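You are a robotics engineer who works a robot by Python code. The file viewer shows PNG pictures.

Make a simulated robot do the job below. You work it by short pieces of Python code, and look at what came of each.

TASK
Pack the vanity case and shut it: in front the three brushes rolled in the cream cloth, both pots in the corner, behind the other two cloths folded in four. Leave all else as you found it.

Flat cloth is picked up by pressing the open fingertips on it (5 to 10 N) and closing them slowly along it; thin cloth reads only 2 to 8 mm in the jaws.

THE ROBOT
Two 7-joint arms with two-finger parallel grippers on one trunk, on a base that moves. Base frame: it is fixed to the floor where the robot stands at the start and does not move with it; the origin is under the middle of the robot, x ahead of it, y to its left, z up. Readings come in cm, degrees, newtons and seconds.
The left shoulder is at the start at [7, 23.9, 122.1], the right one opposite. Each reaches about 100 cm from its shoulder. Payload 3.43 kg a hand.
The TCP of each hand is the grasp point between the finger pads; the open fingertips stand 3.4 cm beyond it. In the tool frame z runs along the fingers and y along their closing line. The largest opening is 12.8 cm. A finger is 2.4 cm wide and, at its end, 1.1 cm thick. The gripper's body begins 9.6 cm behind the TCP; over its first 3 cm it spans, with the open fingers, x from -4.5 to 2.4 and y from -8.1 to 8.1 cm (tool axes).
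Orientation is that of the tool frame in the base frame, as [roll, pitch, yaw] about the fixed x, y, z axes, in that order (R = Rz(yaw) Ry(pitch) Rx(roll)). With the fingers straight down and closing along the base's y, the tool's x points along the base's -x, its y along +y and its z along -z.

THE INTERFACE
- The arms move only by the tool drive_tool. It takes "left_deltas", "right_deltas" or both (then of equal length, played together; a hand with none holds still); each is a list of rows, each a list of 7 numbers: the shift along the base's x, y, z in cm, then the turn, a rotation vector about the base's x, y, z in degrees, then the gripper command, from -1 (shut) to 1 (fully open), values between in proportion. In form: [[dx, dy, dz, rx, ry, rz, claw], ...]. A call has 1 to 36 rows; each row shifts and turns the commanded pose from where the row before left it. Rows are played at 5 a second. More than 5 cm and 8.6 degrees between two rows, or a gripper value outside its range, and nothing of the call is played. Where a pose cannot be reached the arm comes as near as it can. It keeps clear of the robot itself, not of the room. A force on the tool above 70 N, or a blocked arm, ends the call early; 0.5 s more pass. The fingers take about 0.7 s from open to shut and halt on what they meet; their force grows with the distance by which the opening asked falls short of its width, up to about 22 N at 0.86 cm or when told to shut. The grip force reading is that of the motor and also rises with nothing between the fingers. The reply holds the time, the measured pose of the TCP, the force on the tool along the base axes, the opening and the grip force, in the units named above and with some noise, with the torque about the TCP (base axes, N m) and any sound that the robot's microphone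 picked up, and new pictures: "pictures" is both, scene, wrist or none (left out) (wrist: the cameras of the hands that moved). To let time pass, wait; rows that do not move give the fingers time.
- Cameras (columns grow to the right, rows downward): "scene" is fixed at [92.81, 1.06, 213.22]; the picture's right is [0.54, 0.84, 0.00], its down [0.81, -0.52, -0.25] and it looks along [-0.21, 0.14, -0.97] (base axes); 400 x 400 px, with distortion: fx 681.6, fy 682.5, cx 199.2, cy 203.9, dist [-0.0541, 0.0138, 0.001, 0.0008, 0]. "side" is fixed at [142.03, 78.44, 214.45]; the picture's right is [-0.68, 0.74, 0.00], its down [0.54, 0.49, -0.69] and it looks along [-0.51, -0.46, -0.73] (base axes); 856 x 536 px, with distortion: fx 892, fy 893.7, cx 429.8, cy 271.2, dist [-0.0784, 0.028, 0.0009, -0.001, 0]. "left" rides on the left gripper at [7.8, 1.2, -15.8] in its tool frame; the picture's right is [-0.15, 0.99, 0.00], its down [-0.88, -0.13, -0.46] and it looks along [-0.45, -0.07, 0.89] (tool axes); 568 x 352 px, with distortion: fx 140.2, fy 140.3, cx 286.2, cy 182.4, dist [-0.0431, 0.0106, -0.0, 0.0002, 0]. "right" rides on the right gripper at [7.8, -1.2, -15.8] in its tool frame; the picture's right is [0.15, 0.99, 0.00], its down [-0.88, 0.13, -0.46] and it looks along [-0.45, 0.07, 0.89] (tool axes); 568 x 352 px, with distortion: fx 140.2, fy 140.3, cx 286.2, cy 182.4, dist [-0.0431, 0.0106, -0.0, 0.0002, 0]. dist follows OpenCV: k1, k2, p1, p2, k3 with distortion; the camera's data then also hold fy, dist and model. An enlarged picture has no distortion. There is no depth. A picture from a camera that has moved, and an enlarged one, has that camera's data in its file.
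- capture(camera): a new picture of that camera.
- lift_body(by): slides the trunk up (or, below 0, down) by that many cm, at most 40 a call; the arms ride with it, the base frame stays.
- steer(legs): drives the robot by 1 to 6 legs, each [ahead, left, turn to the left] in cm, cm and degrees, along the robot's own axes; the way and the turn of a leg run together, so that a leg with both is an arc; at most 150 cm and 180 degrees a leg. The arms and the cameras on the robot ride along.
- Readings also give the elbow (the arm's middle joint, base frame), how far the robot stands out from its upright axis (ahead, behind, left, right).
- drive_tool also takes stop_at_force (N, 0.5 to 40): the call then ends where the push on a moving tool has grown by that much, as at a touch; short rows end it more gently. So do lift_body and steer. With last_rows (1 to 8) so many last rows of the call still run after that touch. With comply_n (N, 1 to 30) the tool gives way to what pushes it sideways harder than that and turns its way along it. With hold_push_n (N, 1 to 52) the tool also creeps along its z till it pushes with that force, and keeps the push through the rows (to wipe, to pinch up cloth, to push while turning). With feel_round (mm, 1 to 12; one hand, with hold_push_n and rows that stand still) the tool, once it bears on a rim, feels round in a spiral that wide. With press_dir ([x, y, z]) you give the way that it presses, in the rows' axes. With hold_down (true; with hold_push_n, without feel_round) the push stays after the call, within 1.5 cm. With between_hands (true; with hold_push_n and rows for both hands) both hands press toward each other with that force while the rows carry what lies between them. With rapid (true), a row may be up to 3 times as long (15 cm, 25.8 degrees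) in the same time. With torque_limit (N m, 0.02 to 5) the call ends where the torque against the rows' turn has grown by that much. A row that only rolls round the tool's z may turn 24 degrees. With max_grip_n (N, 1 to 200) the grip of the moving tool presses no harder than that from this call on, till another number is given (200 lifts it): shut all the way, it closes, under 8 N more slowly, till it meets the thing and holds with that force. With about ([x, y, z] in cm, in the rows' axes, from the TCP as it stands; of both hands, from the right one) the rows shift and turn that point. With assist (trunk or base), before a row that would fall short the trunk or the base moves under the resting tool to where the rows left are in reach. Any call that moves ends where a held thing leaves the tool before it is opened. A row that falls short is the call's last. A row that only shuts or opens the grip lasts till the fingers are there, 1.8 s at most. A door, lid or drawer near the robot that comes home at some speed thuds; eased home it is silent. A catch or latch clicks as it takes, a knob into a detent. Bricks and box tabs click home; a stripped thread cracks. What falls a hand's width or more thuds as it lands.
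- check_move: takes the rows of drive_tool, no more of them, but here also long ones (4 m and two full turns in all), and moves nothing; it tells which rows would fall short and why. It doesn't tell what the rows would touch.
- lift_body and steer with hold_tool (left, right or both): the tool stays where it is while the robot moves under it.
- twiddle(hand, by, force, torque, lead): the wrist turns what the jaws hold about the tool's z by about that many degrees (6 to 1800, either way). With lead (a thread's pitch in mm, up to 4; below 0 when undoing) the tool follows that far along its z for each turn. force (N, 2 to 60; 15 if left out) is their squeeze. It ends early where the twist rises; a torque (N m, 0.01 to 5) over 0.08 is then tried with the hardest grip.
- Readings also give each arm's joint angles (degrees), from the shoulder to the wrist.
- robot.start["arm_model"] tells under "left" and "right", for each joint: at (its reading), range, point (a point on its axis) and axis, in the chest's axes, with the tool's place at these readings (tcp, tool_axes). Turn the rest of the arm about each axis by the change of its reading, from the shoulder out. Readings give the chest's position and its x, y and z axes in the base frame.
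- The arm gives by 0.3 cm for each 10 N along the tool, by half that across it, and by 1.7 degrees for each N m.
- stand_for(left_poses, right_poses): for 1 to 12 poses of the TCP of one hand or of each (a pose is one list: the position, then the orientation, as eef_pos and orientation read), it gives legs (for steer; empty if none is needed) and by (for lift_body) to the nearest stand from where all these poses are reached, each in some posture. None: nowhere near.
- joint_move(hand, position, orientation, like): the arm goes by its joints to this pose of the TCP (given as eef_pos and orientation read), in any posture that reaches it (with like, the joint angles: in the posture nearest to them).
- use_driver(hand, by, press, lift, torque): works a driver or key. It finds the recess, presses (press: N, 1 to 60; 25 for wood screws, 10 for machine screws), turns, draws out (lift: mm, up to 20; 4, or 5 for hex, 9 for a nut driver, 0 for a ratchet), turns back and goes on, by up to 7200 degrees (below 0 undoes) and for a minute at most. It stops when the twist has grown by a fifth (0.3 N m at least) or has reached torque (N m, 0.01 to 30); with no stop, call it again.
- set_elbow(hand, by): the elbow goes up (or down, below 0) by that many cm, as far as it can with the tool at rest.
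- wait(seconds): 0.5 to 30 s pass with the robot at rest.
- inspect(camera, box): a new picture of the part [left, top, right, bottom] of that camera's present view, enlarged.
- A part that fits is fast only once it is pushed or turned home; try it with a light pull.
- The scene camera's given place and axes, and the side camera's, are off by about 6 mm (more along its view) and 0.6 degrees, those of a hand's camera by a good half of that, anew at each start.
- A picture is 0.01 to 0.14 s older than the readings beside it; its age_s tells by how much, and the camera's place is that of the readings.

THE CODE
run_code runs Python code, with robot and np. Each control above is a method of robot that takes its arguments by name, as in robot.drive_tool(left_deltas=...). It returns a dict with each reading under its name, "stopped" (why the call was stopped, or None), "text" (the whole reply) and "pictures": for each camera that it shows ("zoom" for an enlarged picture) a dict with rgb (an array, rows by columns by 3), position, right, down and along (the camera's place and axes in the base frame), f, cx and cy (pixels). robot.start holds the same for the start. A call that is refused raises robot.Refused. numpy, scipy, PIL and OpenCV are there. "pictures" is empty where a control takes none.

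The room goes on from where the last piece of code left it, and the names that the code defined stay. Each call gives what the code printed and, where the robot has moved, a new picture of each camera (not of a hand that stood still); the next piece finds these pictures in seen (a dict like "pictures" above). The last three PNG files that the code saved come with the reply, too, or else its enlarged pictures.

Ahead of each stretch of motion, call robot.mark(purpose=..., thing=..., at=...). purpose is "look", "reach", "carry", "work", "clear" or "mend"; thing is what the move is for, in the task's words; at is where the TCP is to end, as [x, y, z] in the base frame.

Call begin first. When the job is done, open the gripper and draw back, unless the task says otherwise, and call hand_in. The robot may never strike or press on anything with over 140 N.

Request:
begin()

```text
The code runs in /workdir/runs/start0.
time: 0.0
left_eef_pos: [62.73, 35.92, 113.86]
left_orientation: [180.0, 0.0, 180.0]
left_wrist_force: [0.0, 0.0, 0.0]
left_torque: [0.0, 0.0, 0.0]
left_gripper_width: 12.8
left_finger_force: 0.2
left_joint angles: [111.5, 50.7, -98.7, 91.2, -76.4, 97.5, -139.5]
left_elbow: [34.8, 55.0, 132.5]
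right_eef_pos: [67.84, -26.52, 110.71]
right_orientation: [180.0, -0.1, 180.0]
right_wrist_force: [0.0, 0.0, 0.0]
right_torque: [0.0, 0.0, 0.0]
right_gripper_width: 12.8
right_finger_force: 0.0
right_joint angles: [101.6, 38.6, -89.8, 83.8, -81.8, 98.2, -134.2]
right_elbow: [41.8, -48.1, 129.3]
trunk travel left (down, up): [-70.1, 23.9]
robot x, y, heading: [-0.22, -0.02, 0.1]
stands out: [73.0, 30.0, 63.0, 56.0]
chest position: [0.55, 0.05, 122.07]
chest axes: [[1.0, 0.0, -0.0045], [0.0, 1.0, -0.0004], [0.0045, 0.0004, 1.0]]
at 0 s; pictures: scene, right, left, side
```

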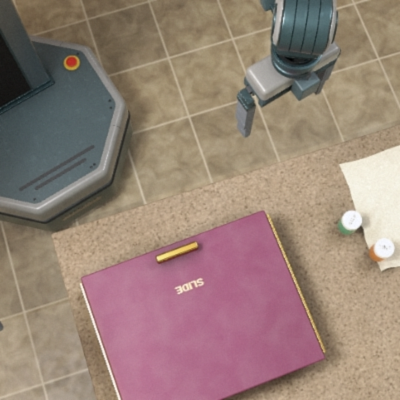

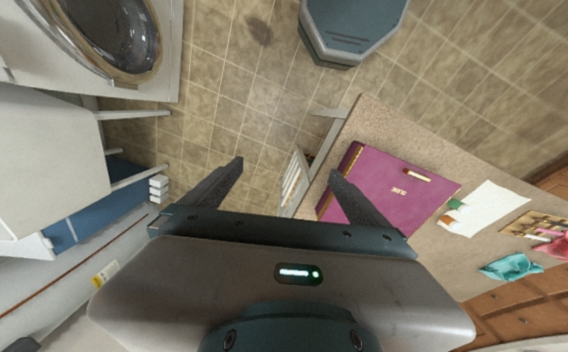

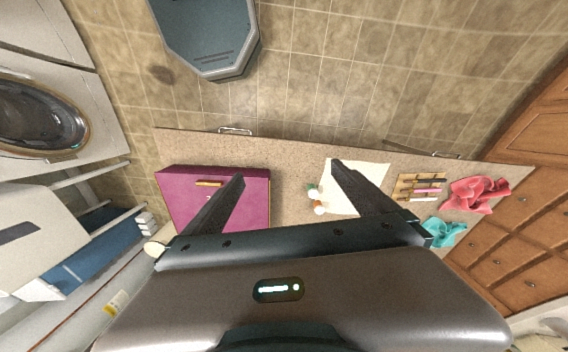

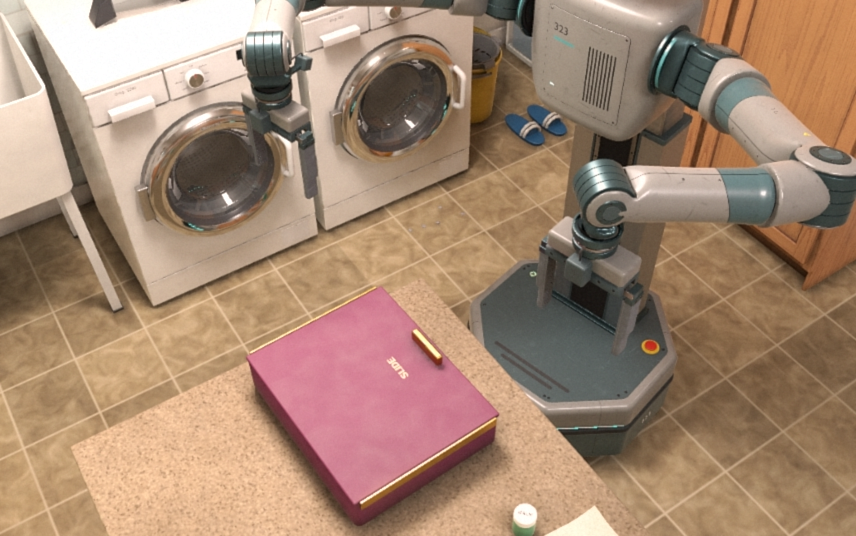

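```python
import numpy as np, cv2, json
from PIL import Image
S=robot.start
print(S.keys())
for k,v in S['pictures'].items():
    print(k,{a:(b if a!='rgb' else b.shape) for a,b in v.items()})
print(S['arm_model'])
print(S['text'])
r=robot.inspect(camera='left',box=[290,130,540,270])
print(r['text'])
print({a:(b if a!='rgb' else b.shape) for a,b in r['pictures']['zoom'].items()})
r=robot.inspect(camera='right',box=[300,110,568,310])
r=robot.inspect(camera='side',box=[230,260,630,536])
```

```text
dict_keys(['stopped', 'text', 'time', 'left_eef_pos', 'left_orientation', 'left_wrist_force', 'left_torque', 'left_gripper_width', 'left_finger_force', 'left_joint angles', 'left_elbow', 'right_eef_pos', 'right_orientation', 'right_wrist_force', 'right_torque', 'right_gripper_width', 'right_finger_force', 'right_joint angles', 'right_elbow', 'trunk travel left (down, up)', 'robot x, y, heading', 'stands out', 'chest position', 'chest axes', 'pictures', 'arm_model'])
scene {'position': array([ 92.81,   1.06, 213.22]), 'right': array([0.5406, 0.8413, 0.    ]), 'down': array([ 0.8138, -0.5229, -0.2535]), 'along': array([-0.2133,  0.137 , -0.9673]), 'f': 681.6, 'cx': 199.2, 'cy': 203.9, 'fy': 682.5, 'dist': array([-0.0541,  0.0138,  0.001 ,  0.0008,  0.    ]), 'model': 'radial', 'age_s': 0.033, 'rgb': (400, 400, 3)}
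right {'position': array([ 60.18, -27.65, 126.55]), 'right': array([-0.146 ,  0.9893, -0.001 ]), 'down': array([0.8813, 0.1306, 0.454 ]), 'along': array([ 0.4493,  0.0654, -0.891 ]), 'f': 140.2, 'cx': 286.2, 'cy': 182.4, 'fy': 140.3, 'dist': array([-0.0431,  0.0106, -0.    ,  0.0002,  0.    ]), 'model': 'radial', 'age_s': 0.024, 'rgb': (352, 568, 3)}
left {'position': array([ 54.94,  36.99, 129.75]), 'right': array([ 0.1458,  0.9893, -0.002 ]), 'down': array([ 0.8808, -0.1289,  0.4556]), 'along': array([ 0.4505, -0.0682, -0.8902]), 'f': 140.2, 'cx': 286.2, 'cy': 182.4, 'fy': 140.3, 'dist': array([-0.0431,  0.0106, -0.    ,  0.0002,  0.    ]), 'model': 'radial', 'age_s': 0.026, 'rgb': (352, 568, 3)}
side {'position': array([142.03,  78.44, 214.45]), 'right': array([-0.6766,  0.7363,  0.    ]), 'down': array([ 0.5351,  0.4918, -0.6868]), 'along': array([-0.5057, -0.4648, -0.7268]), 'f': 892.0, 'cx': 429.8, 'cy': 271.2, 'fy': 893.7, 'dist': array([-0.0784,  0.028 ,  0.0009, -0.001 ,  0.    ]), 'model': 'radial', 'age_s': 0.027, 'rgb': (536, 856, 3)}
{'left': {'at': [111.47, 50.68, -98.68, 91.24, -76.42, 97.52, -139.51], 'range': [[-66.0, 170.0], [-23.0, 147.0], [-147.0, 147.0], [2.0, 144.0], [-164.0, 164.0], [-115.0, 115.0], [-172.0, 172.0]], 'point': [[6.45, 16.28, 0.07], [6.45, 23.9, 0.07], [14.02, 33.84, 3.09], [34.17, 54.99, 10.6], [44.26, 50.54, 12.86], [61.5, 35.82, 16.01], [61.55, 35.82, 10.51]], 'axis': [[0.0, -1.0, -0.0004], [-0.3702, -0.0003, 0.9289], [-0.5887, -0.7735, -0.2349], [0.2575, 0.096, -0.9615], [-0.7533, 0.6431, -0.1376], [0.6487, 0.761, 0.0056], [-0.0088, 0.0001, 1.0]], 'slides': [False, False, False, False, False, False, False], 'tcp': [61.71, 35.82, -7.59], 'tool_axes': [[-1.0, -0.0007, -0.0088], [-0.0007, 1.0, -0.0001], [0.0088, -0.0001, -1.0]]}, 'right':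 {'at': [101.62, 38.63, -89.79, 83.79, -81.84, 98.24, -134.22], 'range': [[-66.0, 170.0], [-23.0, 147.0], [-147.0, 147.0], [2.0, 144.0], [-164.0, 164.0], [-115.0, 115.0], [-172.0, 172.0]], 'point': [[6.45, -16.37, 0.06], [6.45, -23.99, 0.06], [16.28, -32.01, 2.12], [41.19, -48.19, 7.37], [50.88, -42.85, 9.45], [66.66, -26.62, 12.86], [66.7, -26.62, 7.36]], 'axis': [[0.0, -1.0, -0.0004], [0.2059, 0.0004, -0.9786], [0.7645, -0.6243, 0.1606], [-0.2081, -0.0033, 0.9781], [0.6893, 0.709, 0.1491], [-0.7165, 0.6976, -0.005], [0.0077, 0.0007, -1.0]], 'slides': [False, False, False, False, False, False, False], 'tcp': [66.84, -26.61, -10.74], 'tool_axes': [[-1.0, 0.0002, -0.0077], [0.0002, 1.0, 0.0007], [0.0077, 0.0007, -1.0]]}}
time: 0.0
left_eef_pos: [62.73, 35.92, 113.86]
left_orientation: [180.0, 0.0, 180.0]
left_wrist_force: [0.0, 0.0, 0.0]
left_torque: [0.0, 0.0, 0.0]
left_gripper_width: 12.8
left_finger_force: 0.2
left_joint angles: [111.5, 50.7, -98.7, 91.2, -76.4, 97.5, -139.5]
left_elbow: [34.8, 55.0, 132.5]
right_eef_pos: [67.84, -26.52, 110.71]
right_orientation: [180.0, -0.1, 180.0]
right_wrist_force: [0.0, 0.0, 0.0]
right_torque: [0.0, 0.0, 0.0]
right_gripper_width: 12.8
right_finger_force: 0.0
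right_joint angles: [101.6, 38.6, -89.8, 83.8, -81.8, 98.2, -134.2]
right_elbow: [41.8, -48.1, 129.3]
trunk travel left (down, up): [-70.1, 23.9]
robot x, y, heading: [-0.22, -0.02, 0.1]
stands out: [73.0, 30.0, 63.0, 56.0]
chest position: [0.55, 0.05, 122.07]
chest axes: [[1.0, 0.0, -0.0045], [0.0, 1.0, -0.0004], [0.0045, 0.0004, 1.0]]
2.22 times; it has an f, cx and cy of its own
{'position': array([ 54.94,  36.99, 129.75]), 'right': array([ 0.1458,  0.9893, -0.002 ]), 'down': array([ 0.8808, -0.1289,  0.4556]), 'along': array([ 0.4505, -0.0682, -0.8902]), 'f': 311.4, 'cx': -8.5, 'cy': 134.5, 'age_s': 0.026, 'rgb': (351, 568, 3)}
at 0 s; pictures: 002_zoom.png, 003_zoom.png, 004_zoom.png
```

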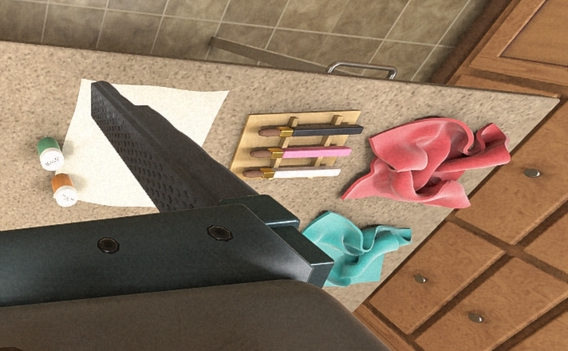

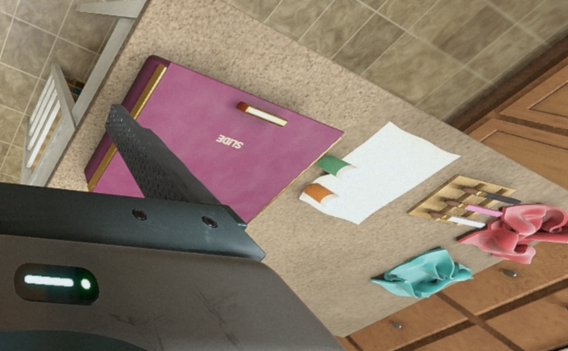

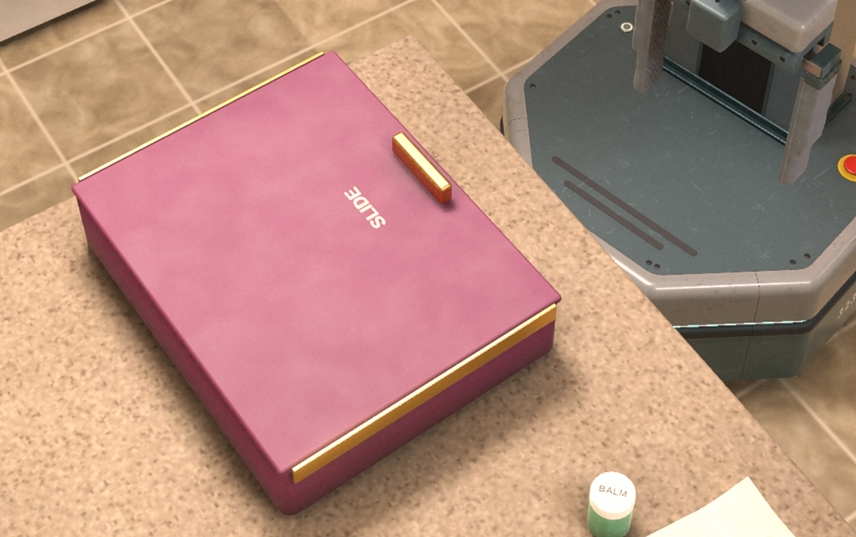

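```python
import os
from scipy.spatial.transform import Rotation as Rot
np.set_printoptions(precision=2,suppress=True)
def ray(c,u,v):
    fx=c['f'];fy=c.get('fy',fx)
    if c.get('dist') is not None:
        K=np.array([[fx,0,c['cx']],[0,fy,c['cy']],[0,0,1.]])
        p=cv2.undistortPointsIter(np.array([[[u,v]]],float),K,np.array(c['dist'],float),None,None,(3,50,1e-9))[0,0]
    else: p=[(u-c['cx'])/fx,(v-c['cy'])/fy]
    d=p[0]*np.array(c['right'])+p[1]*np.array(c['down'])+np.array(c['along'])
    return np.array(c['position'],float),d/np.linalg.norm(d)
def onz(c,u,v,z):
    o,d=ray(c,u,v);return o+d*(z-o[2])/d[2]
def proj(c,P):
    P=np.array(P,float).reshape(-1,3)-c['position']
    X=P@np.array([c['right'],c['down'],c['along']]).T
    x=X[:,0]/X[:,2];y=X[:,1]/X[:,2]
    if c.get('dist') is not None:
        k1,k2,p1,p2,k3=c['dist'];r2=x*x+y*y
        f=1+k1*r2+k2*r2**2+k3*r2**3
        x,y=x*f+2*p1*x*y+p2*(r2+2*x*x),y*f+p1*(r2+2*y*y)+2*p2*x*y
    return np.stack([c['f']*x+c['cx'],c.get('fy',c['f'])*y+c['cy']],1)
def tri(*obs):
    A=np.zeros((3,3));b=np.zeros(3);R=[]
    for c,u,v in obs:
        o,d=ray(c,u,v);M=np.eye(3)-np.outer(d,d);A+=M;b+=M@o;R.append((o,M))
    p=np.linalg.solve(A,b)
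    return p,np.array([np.linalg.norm(M@(p-o)) for o,M in R])
def save(img,name,s=1):
    im=Image.fromarray(np.ascontiguousarray(img).astype(np.uint8))
    if s!=1: im=im.resize((int(im.width*s),int(im.height*s)),Image.LANCZOS)
    im.save(name)
P0=S['pictures']
Z={}
Z['sc']=robot.inspect(camera='scene',box=[0,0,400,400])['pictures']['zoom']
Z['l1']=robot.inspect(camera='left',box=[290,130,540,270])['pictures']['zoom']
Z['l2']=robot.inspect(camera='left',box=[140,110,340,240])['pictures']['zoom']
Z['r1']=robot.inspect(camera='right',box=[300,110,568,310])['pictures']['zoom']
Z['si']=robot.inspect(camera='side',box=[230,260,630,536])['pictures']['zoom']
sc,si,L,R=P0['scene'],P0['side'],P0['left'],P0['right']
print('lid near-left',tri((sc,266,211),(si,498,413),(L,270,170),(R,461,186)))
print('lid far-left',tri((sc,326,358),(si,357,506)))
print('lid near-right',tri((sc,82,277),(si,381,287),(R,359,143)))
print('counter corner',tri((sc,53,234),(si,418,279),(L,154,127),(R,362,93)))
print('green top',tri((sc,351,220),(si,525,514),(L,313,193)))
print('handle',tri((sc,178,250),(si,427,344),(L,209,183),(R,418,174)))
save(Z['sc']['rgb'],'a.png',2.4);save(Z['l2']['rgb'],'b.png',2)
```

```text
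lid near-left (array([71.85, 29.09, 89.02]), array([1.59, 0.63, 1.29, 0.64]))
lid far-left (array([100.45,  23.1 ,  88.96]), array([1.32, 1.32]))
lid near-right (array([64.55, -6.74, 88.15]), array([0.73, 1.02, 0.31]))
counter corner (array([52.54, -7.59, 80.91]), array([0.7 , 0.37, 0.06, 0.4 ]))
green top (array([82.45, 42.61, 86.32]), array([1.09, 1.13, 0.13]))
handle (array([70.41, 10.85, 91.75]), array([0.91, 0.81, 0.54, 0.64]))
at 0 s; pictures: a.png, b.png
```

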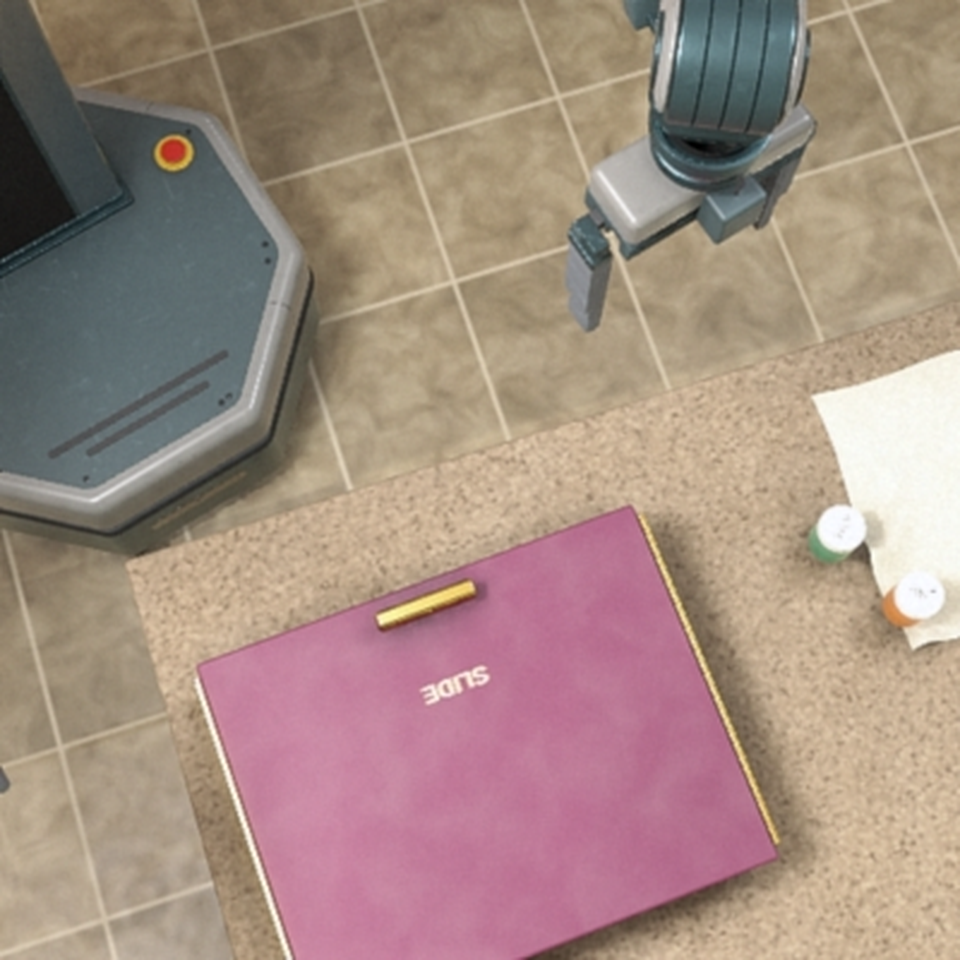

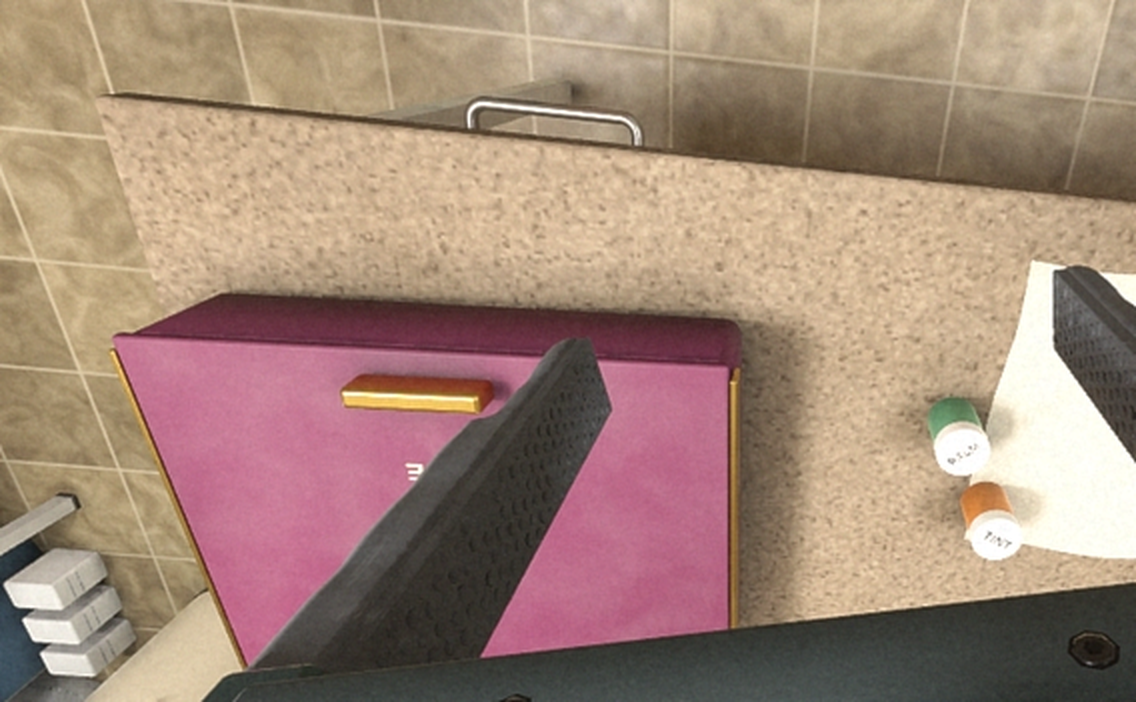

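```python
from PIL import ImageDraw
def ortho(c,z,x0,x1,y0,y1,ppc=8,T=None,grid=10):
    # picture: up = +x, left = +y (frame T: origin, angle)
    H=int((x1-x0)*ppc);W=int((y1-y0)*ppc)
    xs=x1-(np.arange(H)+.5)/ppc; ys=y1-(np.arange(W)+.5)/ppc
    X,Y=np.meshgrid(xs,ys,indexing='ij')
    P=np.stack([X,Y,np.full_like(X,z)],-1).reshape(-1,3)
    if T is not None: P=T(P)
    uv=proj(c,P).astype(np.float32)
    bad=((P-c['position'])@np.array(c['along']))<1
    uv[bad]=-10
    uv=uv.reshape(H,W,2)
    im=cv2.remap(c['rgb'],uv[...,0],uv[...,1],cv2.INTER_CUBIC)
    if grid:
        for x in np.arange(np.ceil(x0/grid)*grid,x1,grid):
            r=int((x1-x)*ppc);im[r:r+1,::3]=(0,0,255);cv2.putText(im,'%g'%x,(2,r-2),0,.4,(255,255,0),1)
        for y in np.arange(np.ceil(y0/grid)*grid,y1,grid):
            q=int((y1-y)*ppc);im[::3,q:q+1]=(0,0,255);cv2.putText(im,'%g'%y,(q+2,12),0,.4,(255,255,0),1)
    return im
save(ortho(L,80.5,40,140,-20,150,7),'a.png')
save(ortho(Z['r1'],80.5,40,140,-20,150,7),'b.png')
save(np.hstack([ortho(si,80.5,40,140,-20,70,7),ortho(sc,80.5,40,140,-20,70,7)]),'c.png')
```

```text
at 0 s; pictures: a.png, b.png, c.png
```

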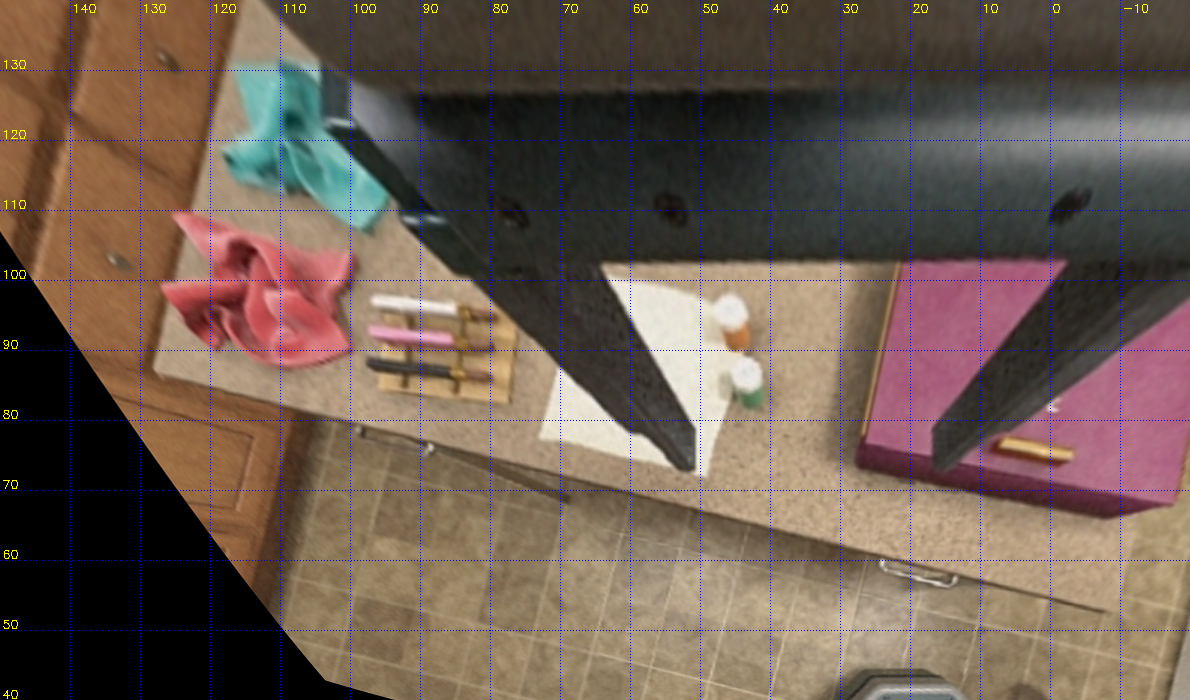

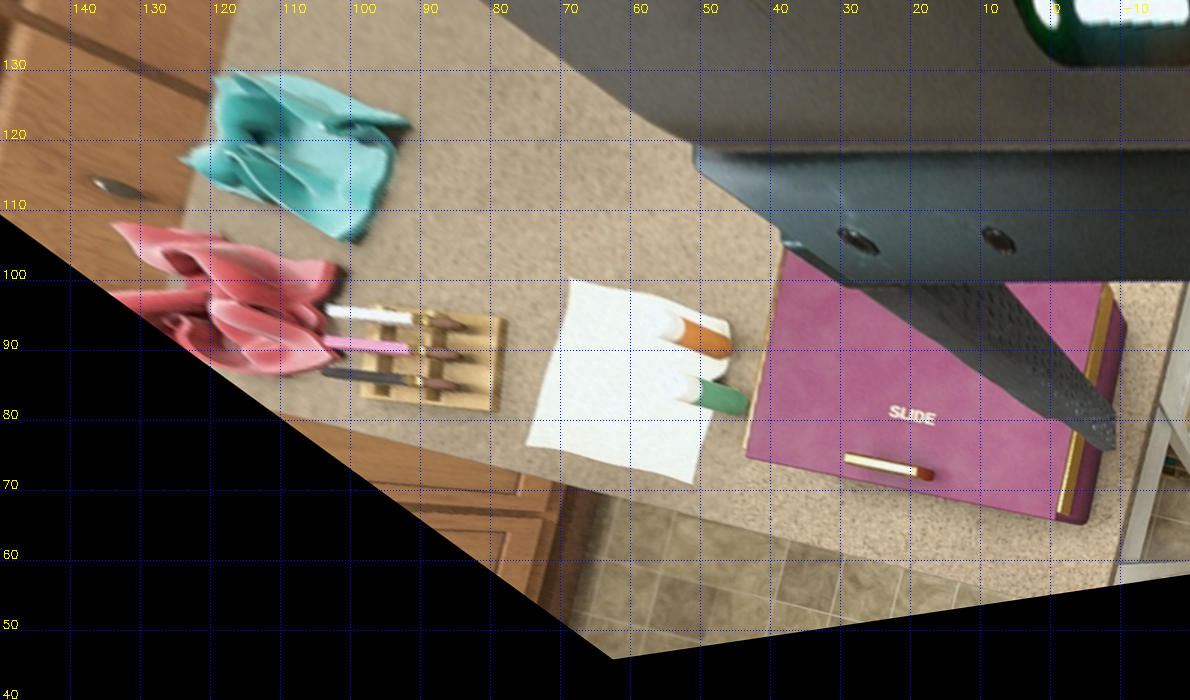

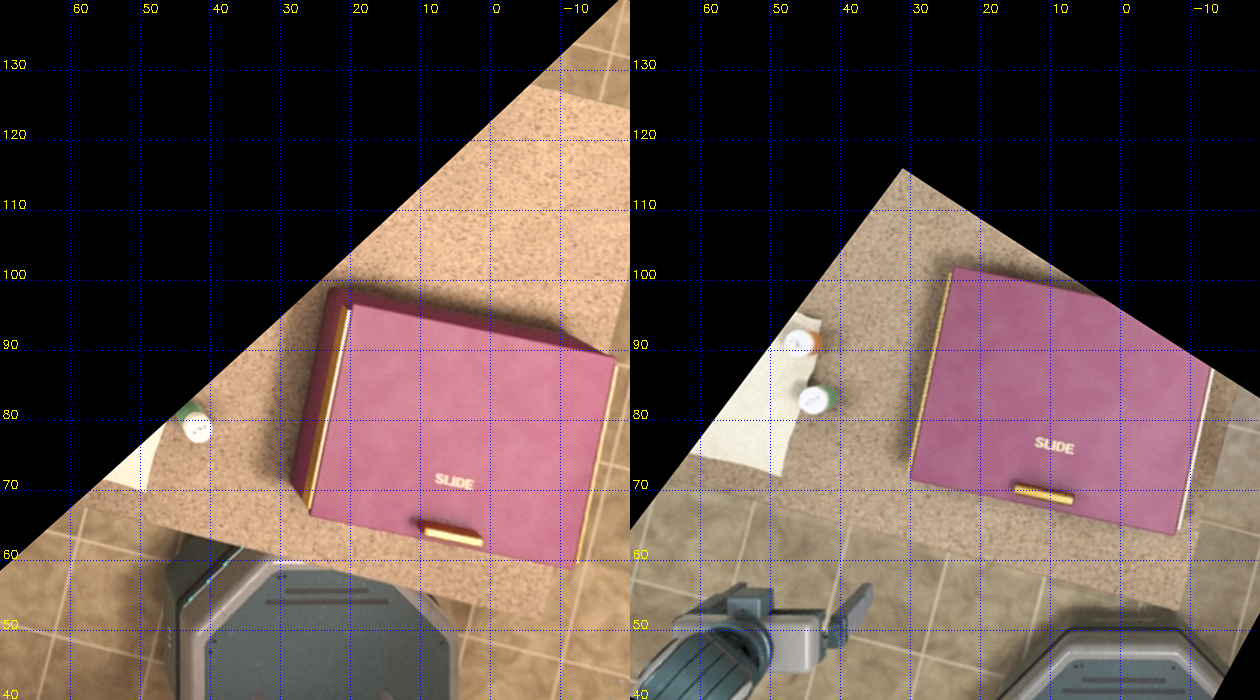

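```python
print('leg1',onz(Z['l2'],284,44,0),'leg2',onz(Z['l1'],212,47,0))
print('edge',onz(Z['l2'],50,48,80.5),onz(Z['l2'],560,99,80.5),onz(Z['l1'],560,98,80.5),onz(Z['l1'],0,42,80.5))
a=robot.inspect(camera='left',box=[290,165,360,225])['pictures']['zoom']
b=robot.inspect(camera='left',box=[430,160,530,225])['pictures']['zoom']
c=robot.inspect(camera='right',box=[470,230,568,295])['pictures']['zoom']
d=robot.inspect(camera='scene',box=[320,140,400,280])['pictures']['zoom']
e=robot.inspect(camera='right',box=[250,60,400,230])['pictures']['zoom']
f=robot.inspect(camera='left',box=[385,160,465,215])['pictures']['zoom']
def hcat(ims):
    h=max(i.shape[0] for i in ims);return np.hstack([np.pad(i,((0,h-i.shape[0]),(0,0),(0,0))) for i in ims])
def vcat(ims):
    w=max(i.shape[1] for i in ims);return np.vstack([np.pad(i,((0,0),(0,w-i.shape[1]),(0,0))) for i in ims])
save(vcat([hcat([a['rgb'],b['rgb']]),hcat([c['rgb'],f['rgb']])]),'a.png',1.3)
save(hcat([d['rgb'],e['rgb']]),'b.png',1.5)
```

```text
leg1 [58.85 -6.18  0.  ] leg2 [ 93.91 122.06   0.  ]
edge [52.57 -8.79 80.5 ] [68.4  55.13 80.5 ] [ 86.83 128.13  80.5 ] [64.2  36.85 80.5 ]
at 0 s; pictures: a.png, b.png
```

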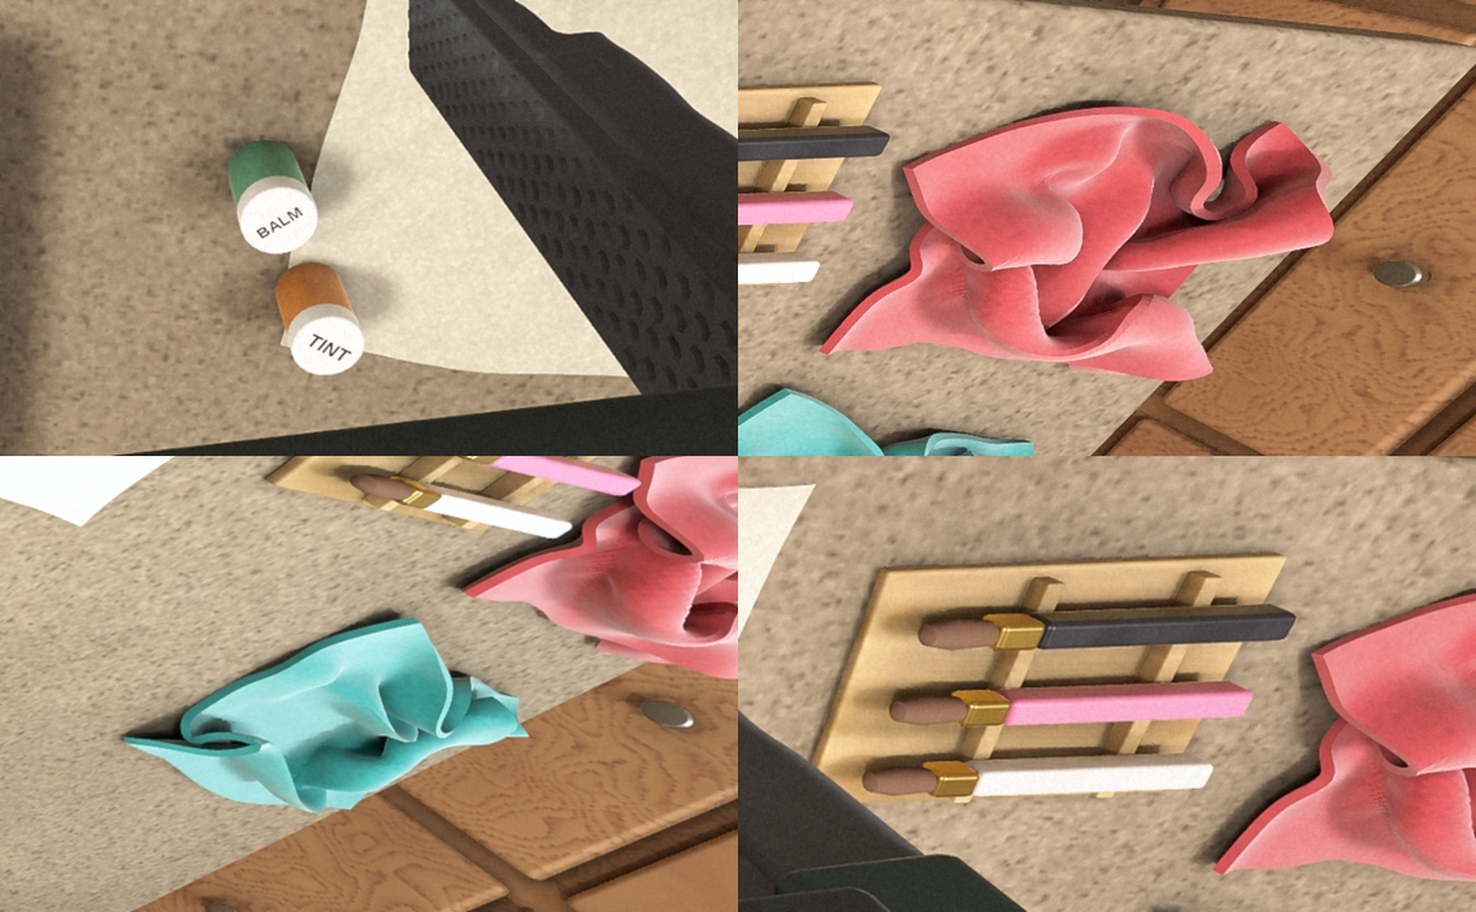

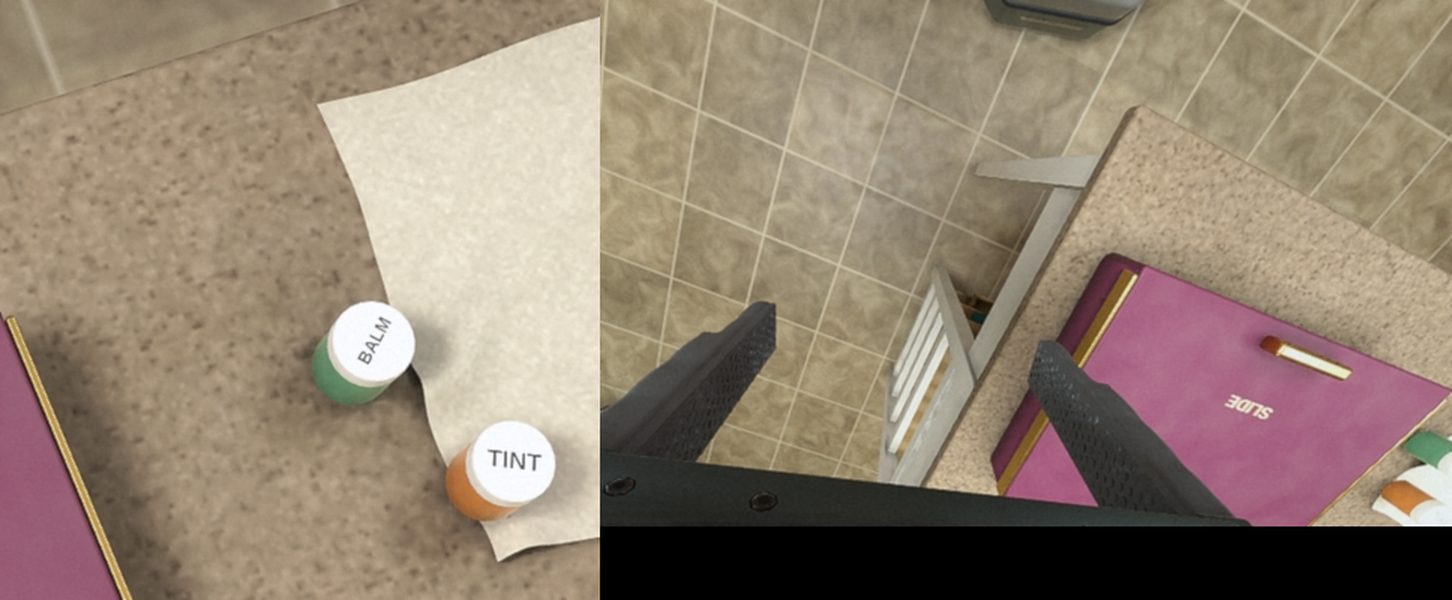

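```python
TH=np.radians(-14.05);O=np.array([52.57,-8.79,0])
RT=Rot.from_euler('z',TH).as_matrix()
def T2B(p): return np.array(p,float)@RT.T+O
def B2T(p): return (np.array(p,float)-O)@RT
for n,p in dict(cab1=onz(si,808,287,0),cab2=onz(si,856,260,0),cab3=onz(si,742,228,0),dresserL=onz(L,470,135,0),dresserL2=onz(L,530,75,0),dr3=onz(L,552,48,0),stand=T2B([-28,62,0])).items(): print(n,p,B2T(p))
print('handle',B2T([70.41,10.85,91.75]))
h=robot.inspect(camera='scene',box=[145,215,215,285])['pictures']['zoom']
g=robot.inspect(camera='side',box=[380,305,480,385])['pictures']['zoom']
k=robot.inspect(camera='left',box=[180,165,240,205])['pictures']['zoom']
save(hcat([h['rgb'],g['rgb']]),'a.png');save(k['rgb'],'b.png',1.5)
save(L['rgb'],'c.png',2)
```

```text
cab1 [-86.46  38.05   0.  ] [-146.24   11.69    0.  ]
cab2 [-109.5    44.76   -0.  ] [-170.22   12.6    -0.  ]
cab3 [-96.58   7.78   0.  ] [-148.71  -20.13    0.  ]
dresserL [ 96.7  201.05   0.  ] [ -8.13 214.28   0.  ]
dresserL2 [ 57.43 221.63   0.  ] [-51.22 224.7    0.  ]
dr3 [ 44.3  223.23   0.  ] [-64.35 223.07   0.  ]
stand [40.46 58.15  0.  ] [-28.  62.   0.]
handle [12.54 23.38 91.75]
at 0 s; pictures: a.png, b.png, c.png
```

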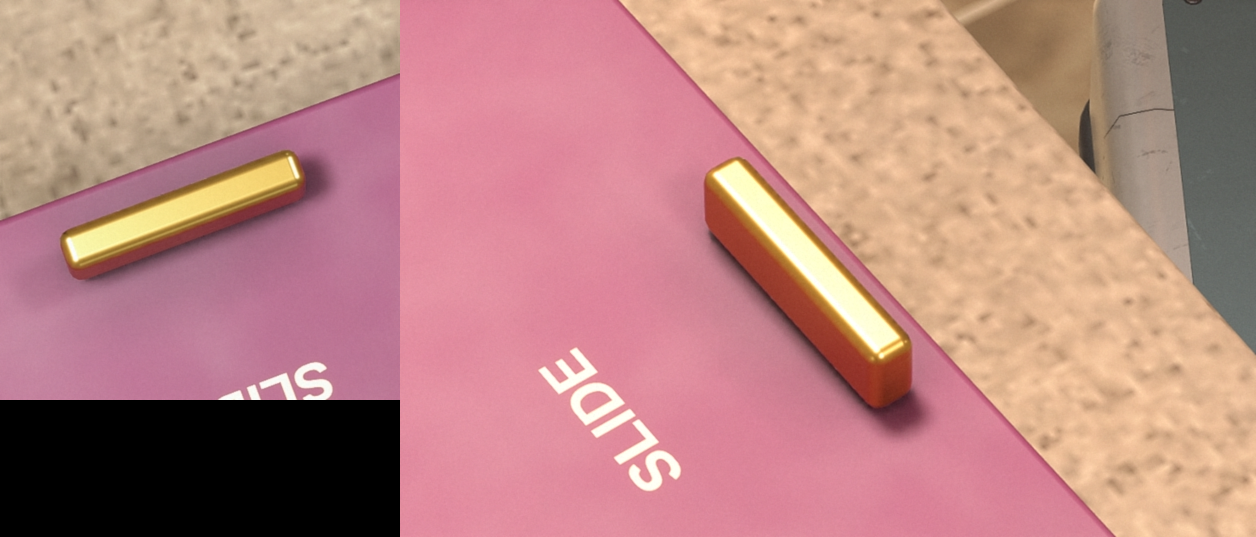

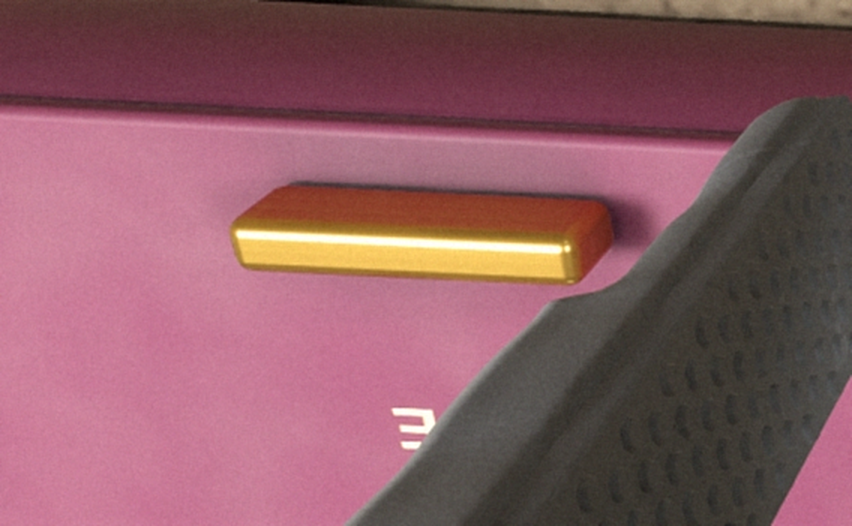

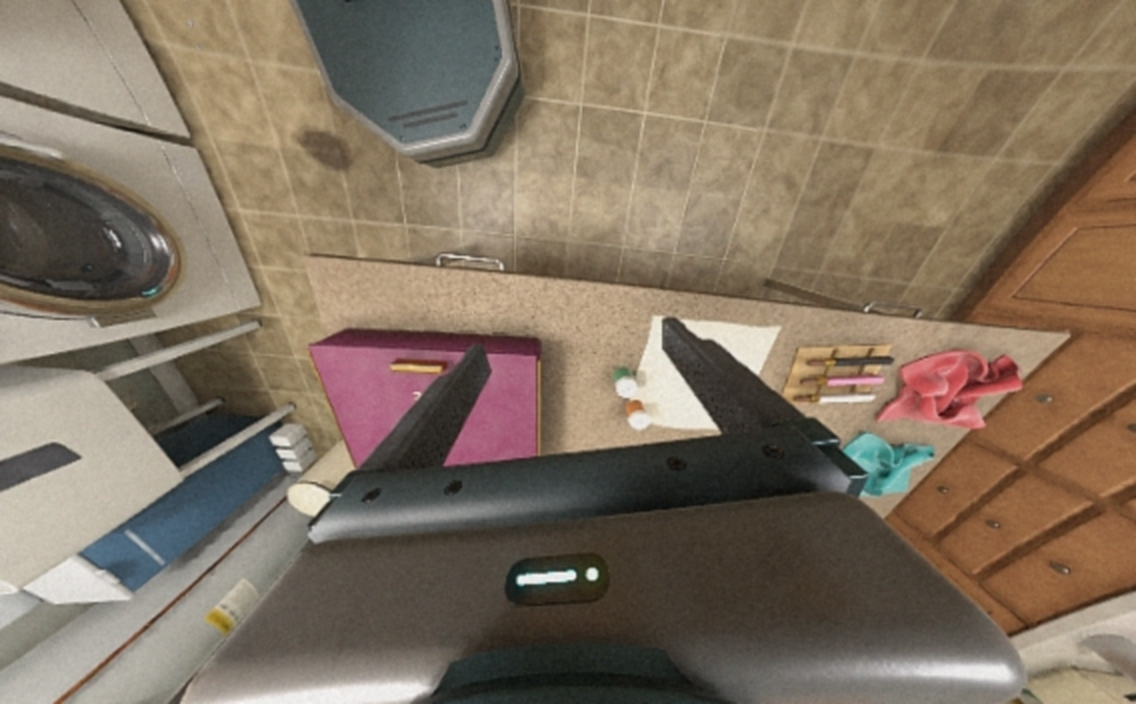

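```python
ST={}
def upd(r):
    global ST
    ST.update({k:v for k,v in r.items() if k not in('pictures','text')})
    return r
upd(S)
robot.mark(purpose='reach',thing='vanity case',at=[70.4,10.9,93])
r=upd(robot.steer(legs=[[33.4,62.9,-14.15]]))
print(r['text'])
print(B2T([*r['robot x, y, heading'][:2],0]))
```

```text
time: 4.0
left_eef_pos: [109.94, 78.03, 113.93]
left_orientation: [180.0, 0.0, 166.1]
left_wrist_force: [0.9, 0.4, 0.9]
left_torque: [-0.07, 0.18, -0.01]
left_gripper_width: 12.8
left_finger_force: 0.1
left_joint angles: [111.5, 50.7, -98.7, 91.2, -76.4, 97.6, -139.5]
left_elbow: [87.5, 103.4, 132.5]
right_eef_pos: [99.82, 16.2, 110.76]
right_orientation: [180.0, -0.1, 166.0]
right_wrist_force: [-0.7, -0.8, 0.2]
right_torque: [0.15, -0.12, 0.0]
right_gripper_width: 12.8
right_finger_force: 0.1
right_joint angles: [101.7, 38.6, -89.8, 83.8, -81.8, 98.3, -134.2]
right_elbow: [69.4, 1.6, 129.3]
trunk travel left (down, up): [-70.1, 23.9]
robot x, y, heading: [40.66, 58.15, -14.1]
stands out: [73.0, 30.0, 63.0, 56.0]
chest position: [40.95, 58.23, 122.07]
chest axes: [[0.9704, -0.2416, -0.004], [0.2416, 0.9704, 0.0004], [0.0038, -0.0014, 1.0]]
[-27.8   62.05   0.  ]
at 4 s; pictures: scene, right, left, side
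```

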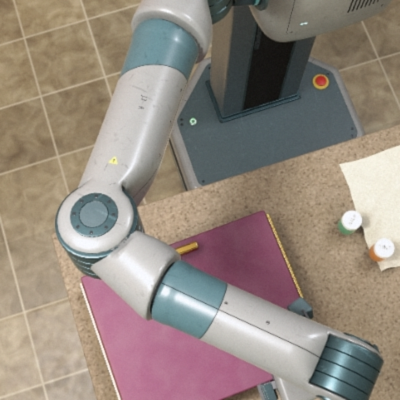

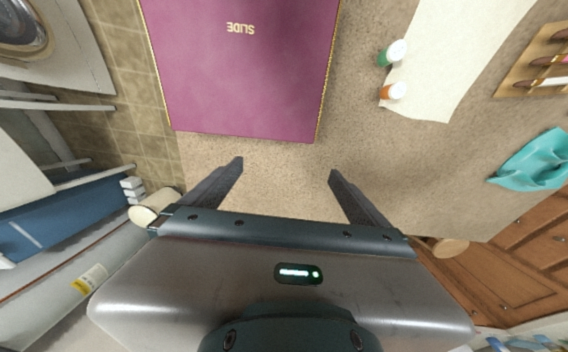

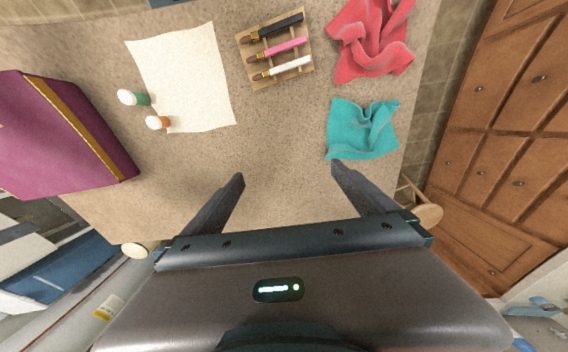

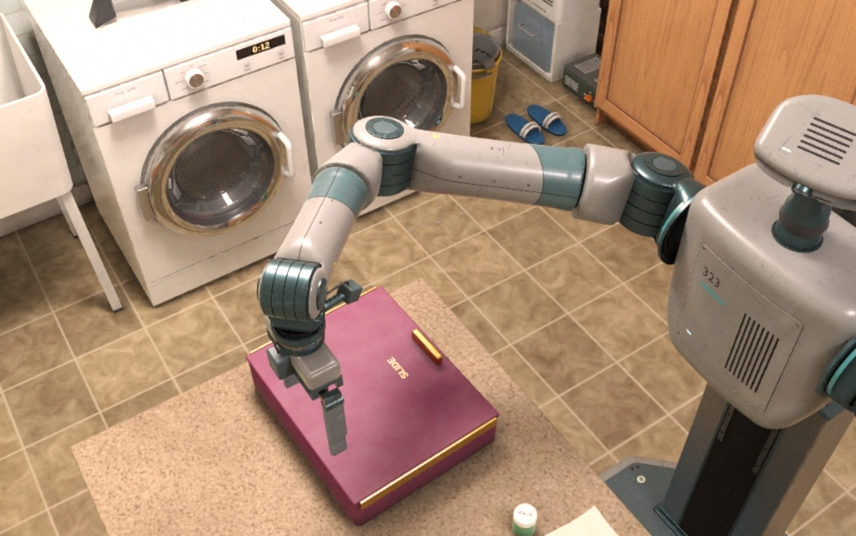

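```python
def shot(cam,w=142,h=88,pts=None):
    # tiles of enlarged pictures that cover the table points pts (table frame)
    c=robot.capture(camera=cam)['pictures'][cam];H,W=c['rgb'].shape[:2]
    if pts is None: x0,y0,x1,y1=0,0,W,min(H,264)
    else:
        uv=proj(c,T2B(pts));x0,y0=np.maximum(uv.min(0)-3,0);x1,y1=np.minimum(uv.max(0)+3,[W,H])
    nx=max(1,int(np.ceil((x1-x0-12)/(w-12))));ny=max(1,int(np.ceil((y1-y0-12)/(h-12))))
    out=[]
    for yy in (np.linspace(y0,y1-h,ny) if ny>1 else [(y0+y1-h)/2]):
        for xx in (np.linspace(x0,x1-w,nx) if nx>1 else [(x0+x1-w)/2]):
            a=int(np.clip(xx,0,W-w));b=int(np.clip(yy,0,H-h))
            out.append(robot.inspect(camera=cam,box=[a,b,a+w,b+h])['pictures']['zoom'])
    return dict(base=c,tiles=out)
def sample(sh,P):
    c=sh['base'];shape=P.shape[:2];P=P.reshape(-1,3)
    uv=proj(c,P).astype(np.float32);uv[((P-c['position'])@np.array(c['along']))<1]=-10
    uv=uv.reshape(*shape,2);im=cv2.remap(c['rgb'],uv[...,0],uv[...,1],cv2.INTER_CUBIC);best=np.zeros(shape)+1
    for t in sh['tiles']:
        H,W=t['rgb'].shape[:2];uv=proj(t,P).astype(np.float32).reshape(*shape,2)
        m=np.minimum(np.minimum(uv[...,0],W-1-uv[...,0]),np.minimum(uv[...,1],H-1-uv[...,1]))
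        w=cv2.remap(t['rgb'],uv[...,0],uv[...,1],cv2.INTER_LINEAR);k=m>best;im[k]=w[k];best[k]=m[k]
    return im
def omap(sh,z,u0,u1,v0,v1,ppc=12,grid=5):
    if 'base' not in sh: sh=dict(base=sh,tiles=[])
    H=int((u1-u0)*ppc);W=int((v1-v0)*ppc)
    U,V=np.meshgrid(u1-(np.arange(H)+.5)/ppc,v1-(np.arange(W)+.5)/ppc,indexing='ij')
    im=sample(sh,T2B(np.stack([U,V,np.full_like(U,z)],-1)))
    if grid:
        for x in np.arange(np.ceil(u0/grid)*grid,u1,grid):
            r=int((u1-x)*ppc);im[r:r+1,::4]=(0,0,255);cv2.putText(im,'%g'%x,(2,r-2),0,.45,(255,255,0),1)
        for y in np.arange(np.ceil(v0/grid)*grid,v1,grid):
            q=int((v1-y)*ppc);im[::4,q:q+1]=(0,0,255);cv2.putText(im,'%g'%y,(q+2,12),0,.45,(255,255,0),1)
    return im
def box(u0,u1,v0,v1,z=81): return [[u,v,z] for u in np.linspace(u0,u1,3) for v in np.linspace(v0,v1,3)]
shL1=shot('left',pts=box(0,60,50,142));shR1=shot('right',pts=box(5,60,0,115))
save(omap(shL1,80.5,0,60,50,145,14),'a.png');save(omap(shR1,80.5,0,60,0,115,11),'b.png')
```

```text
at 4 s; pictures: a.png, b.png
```

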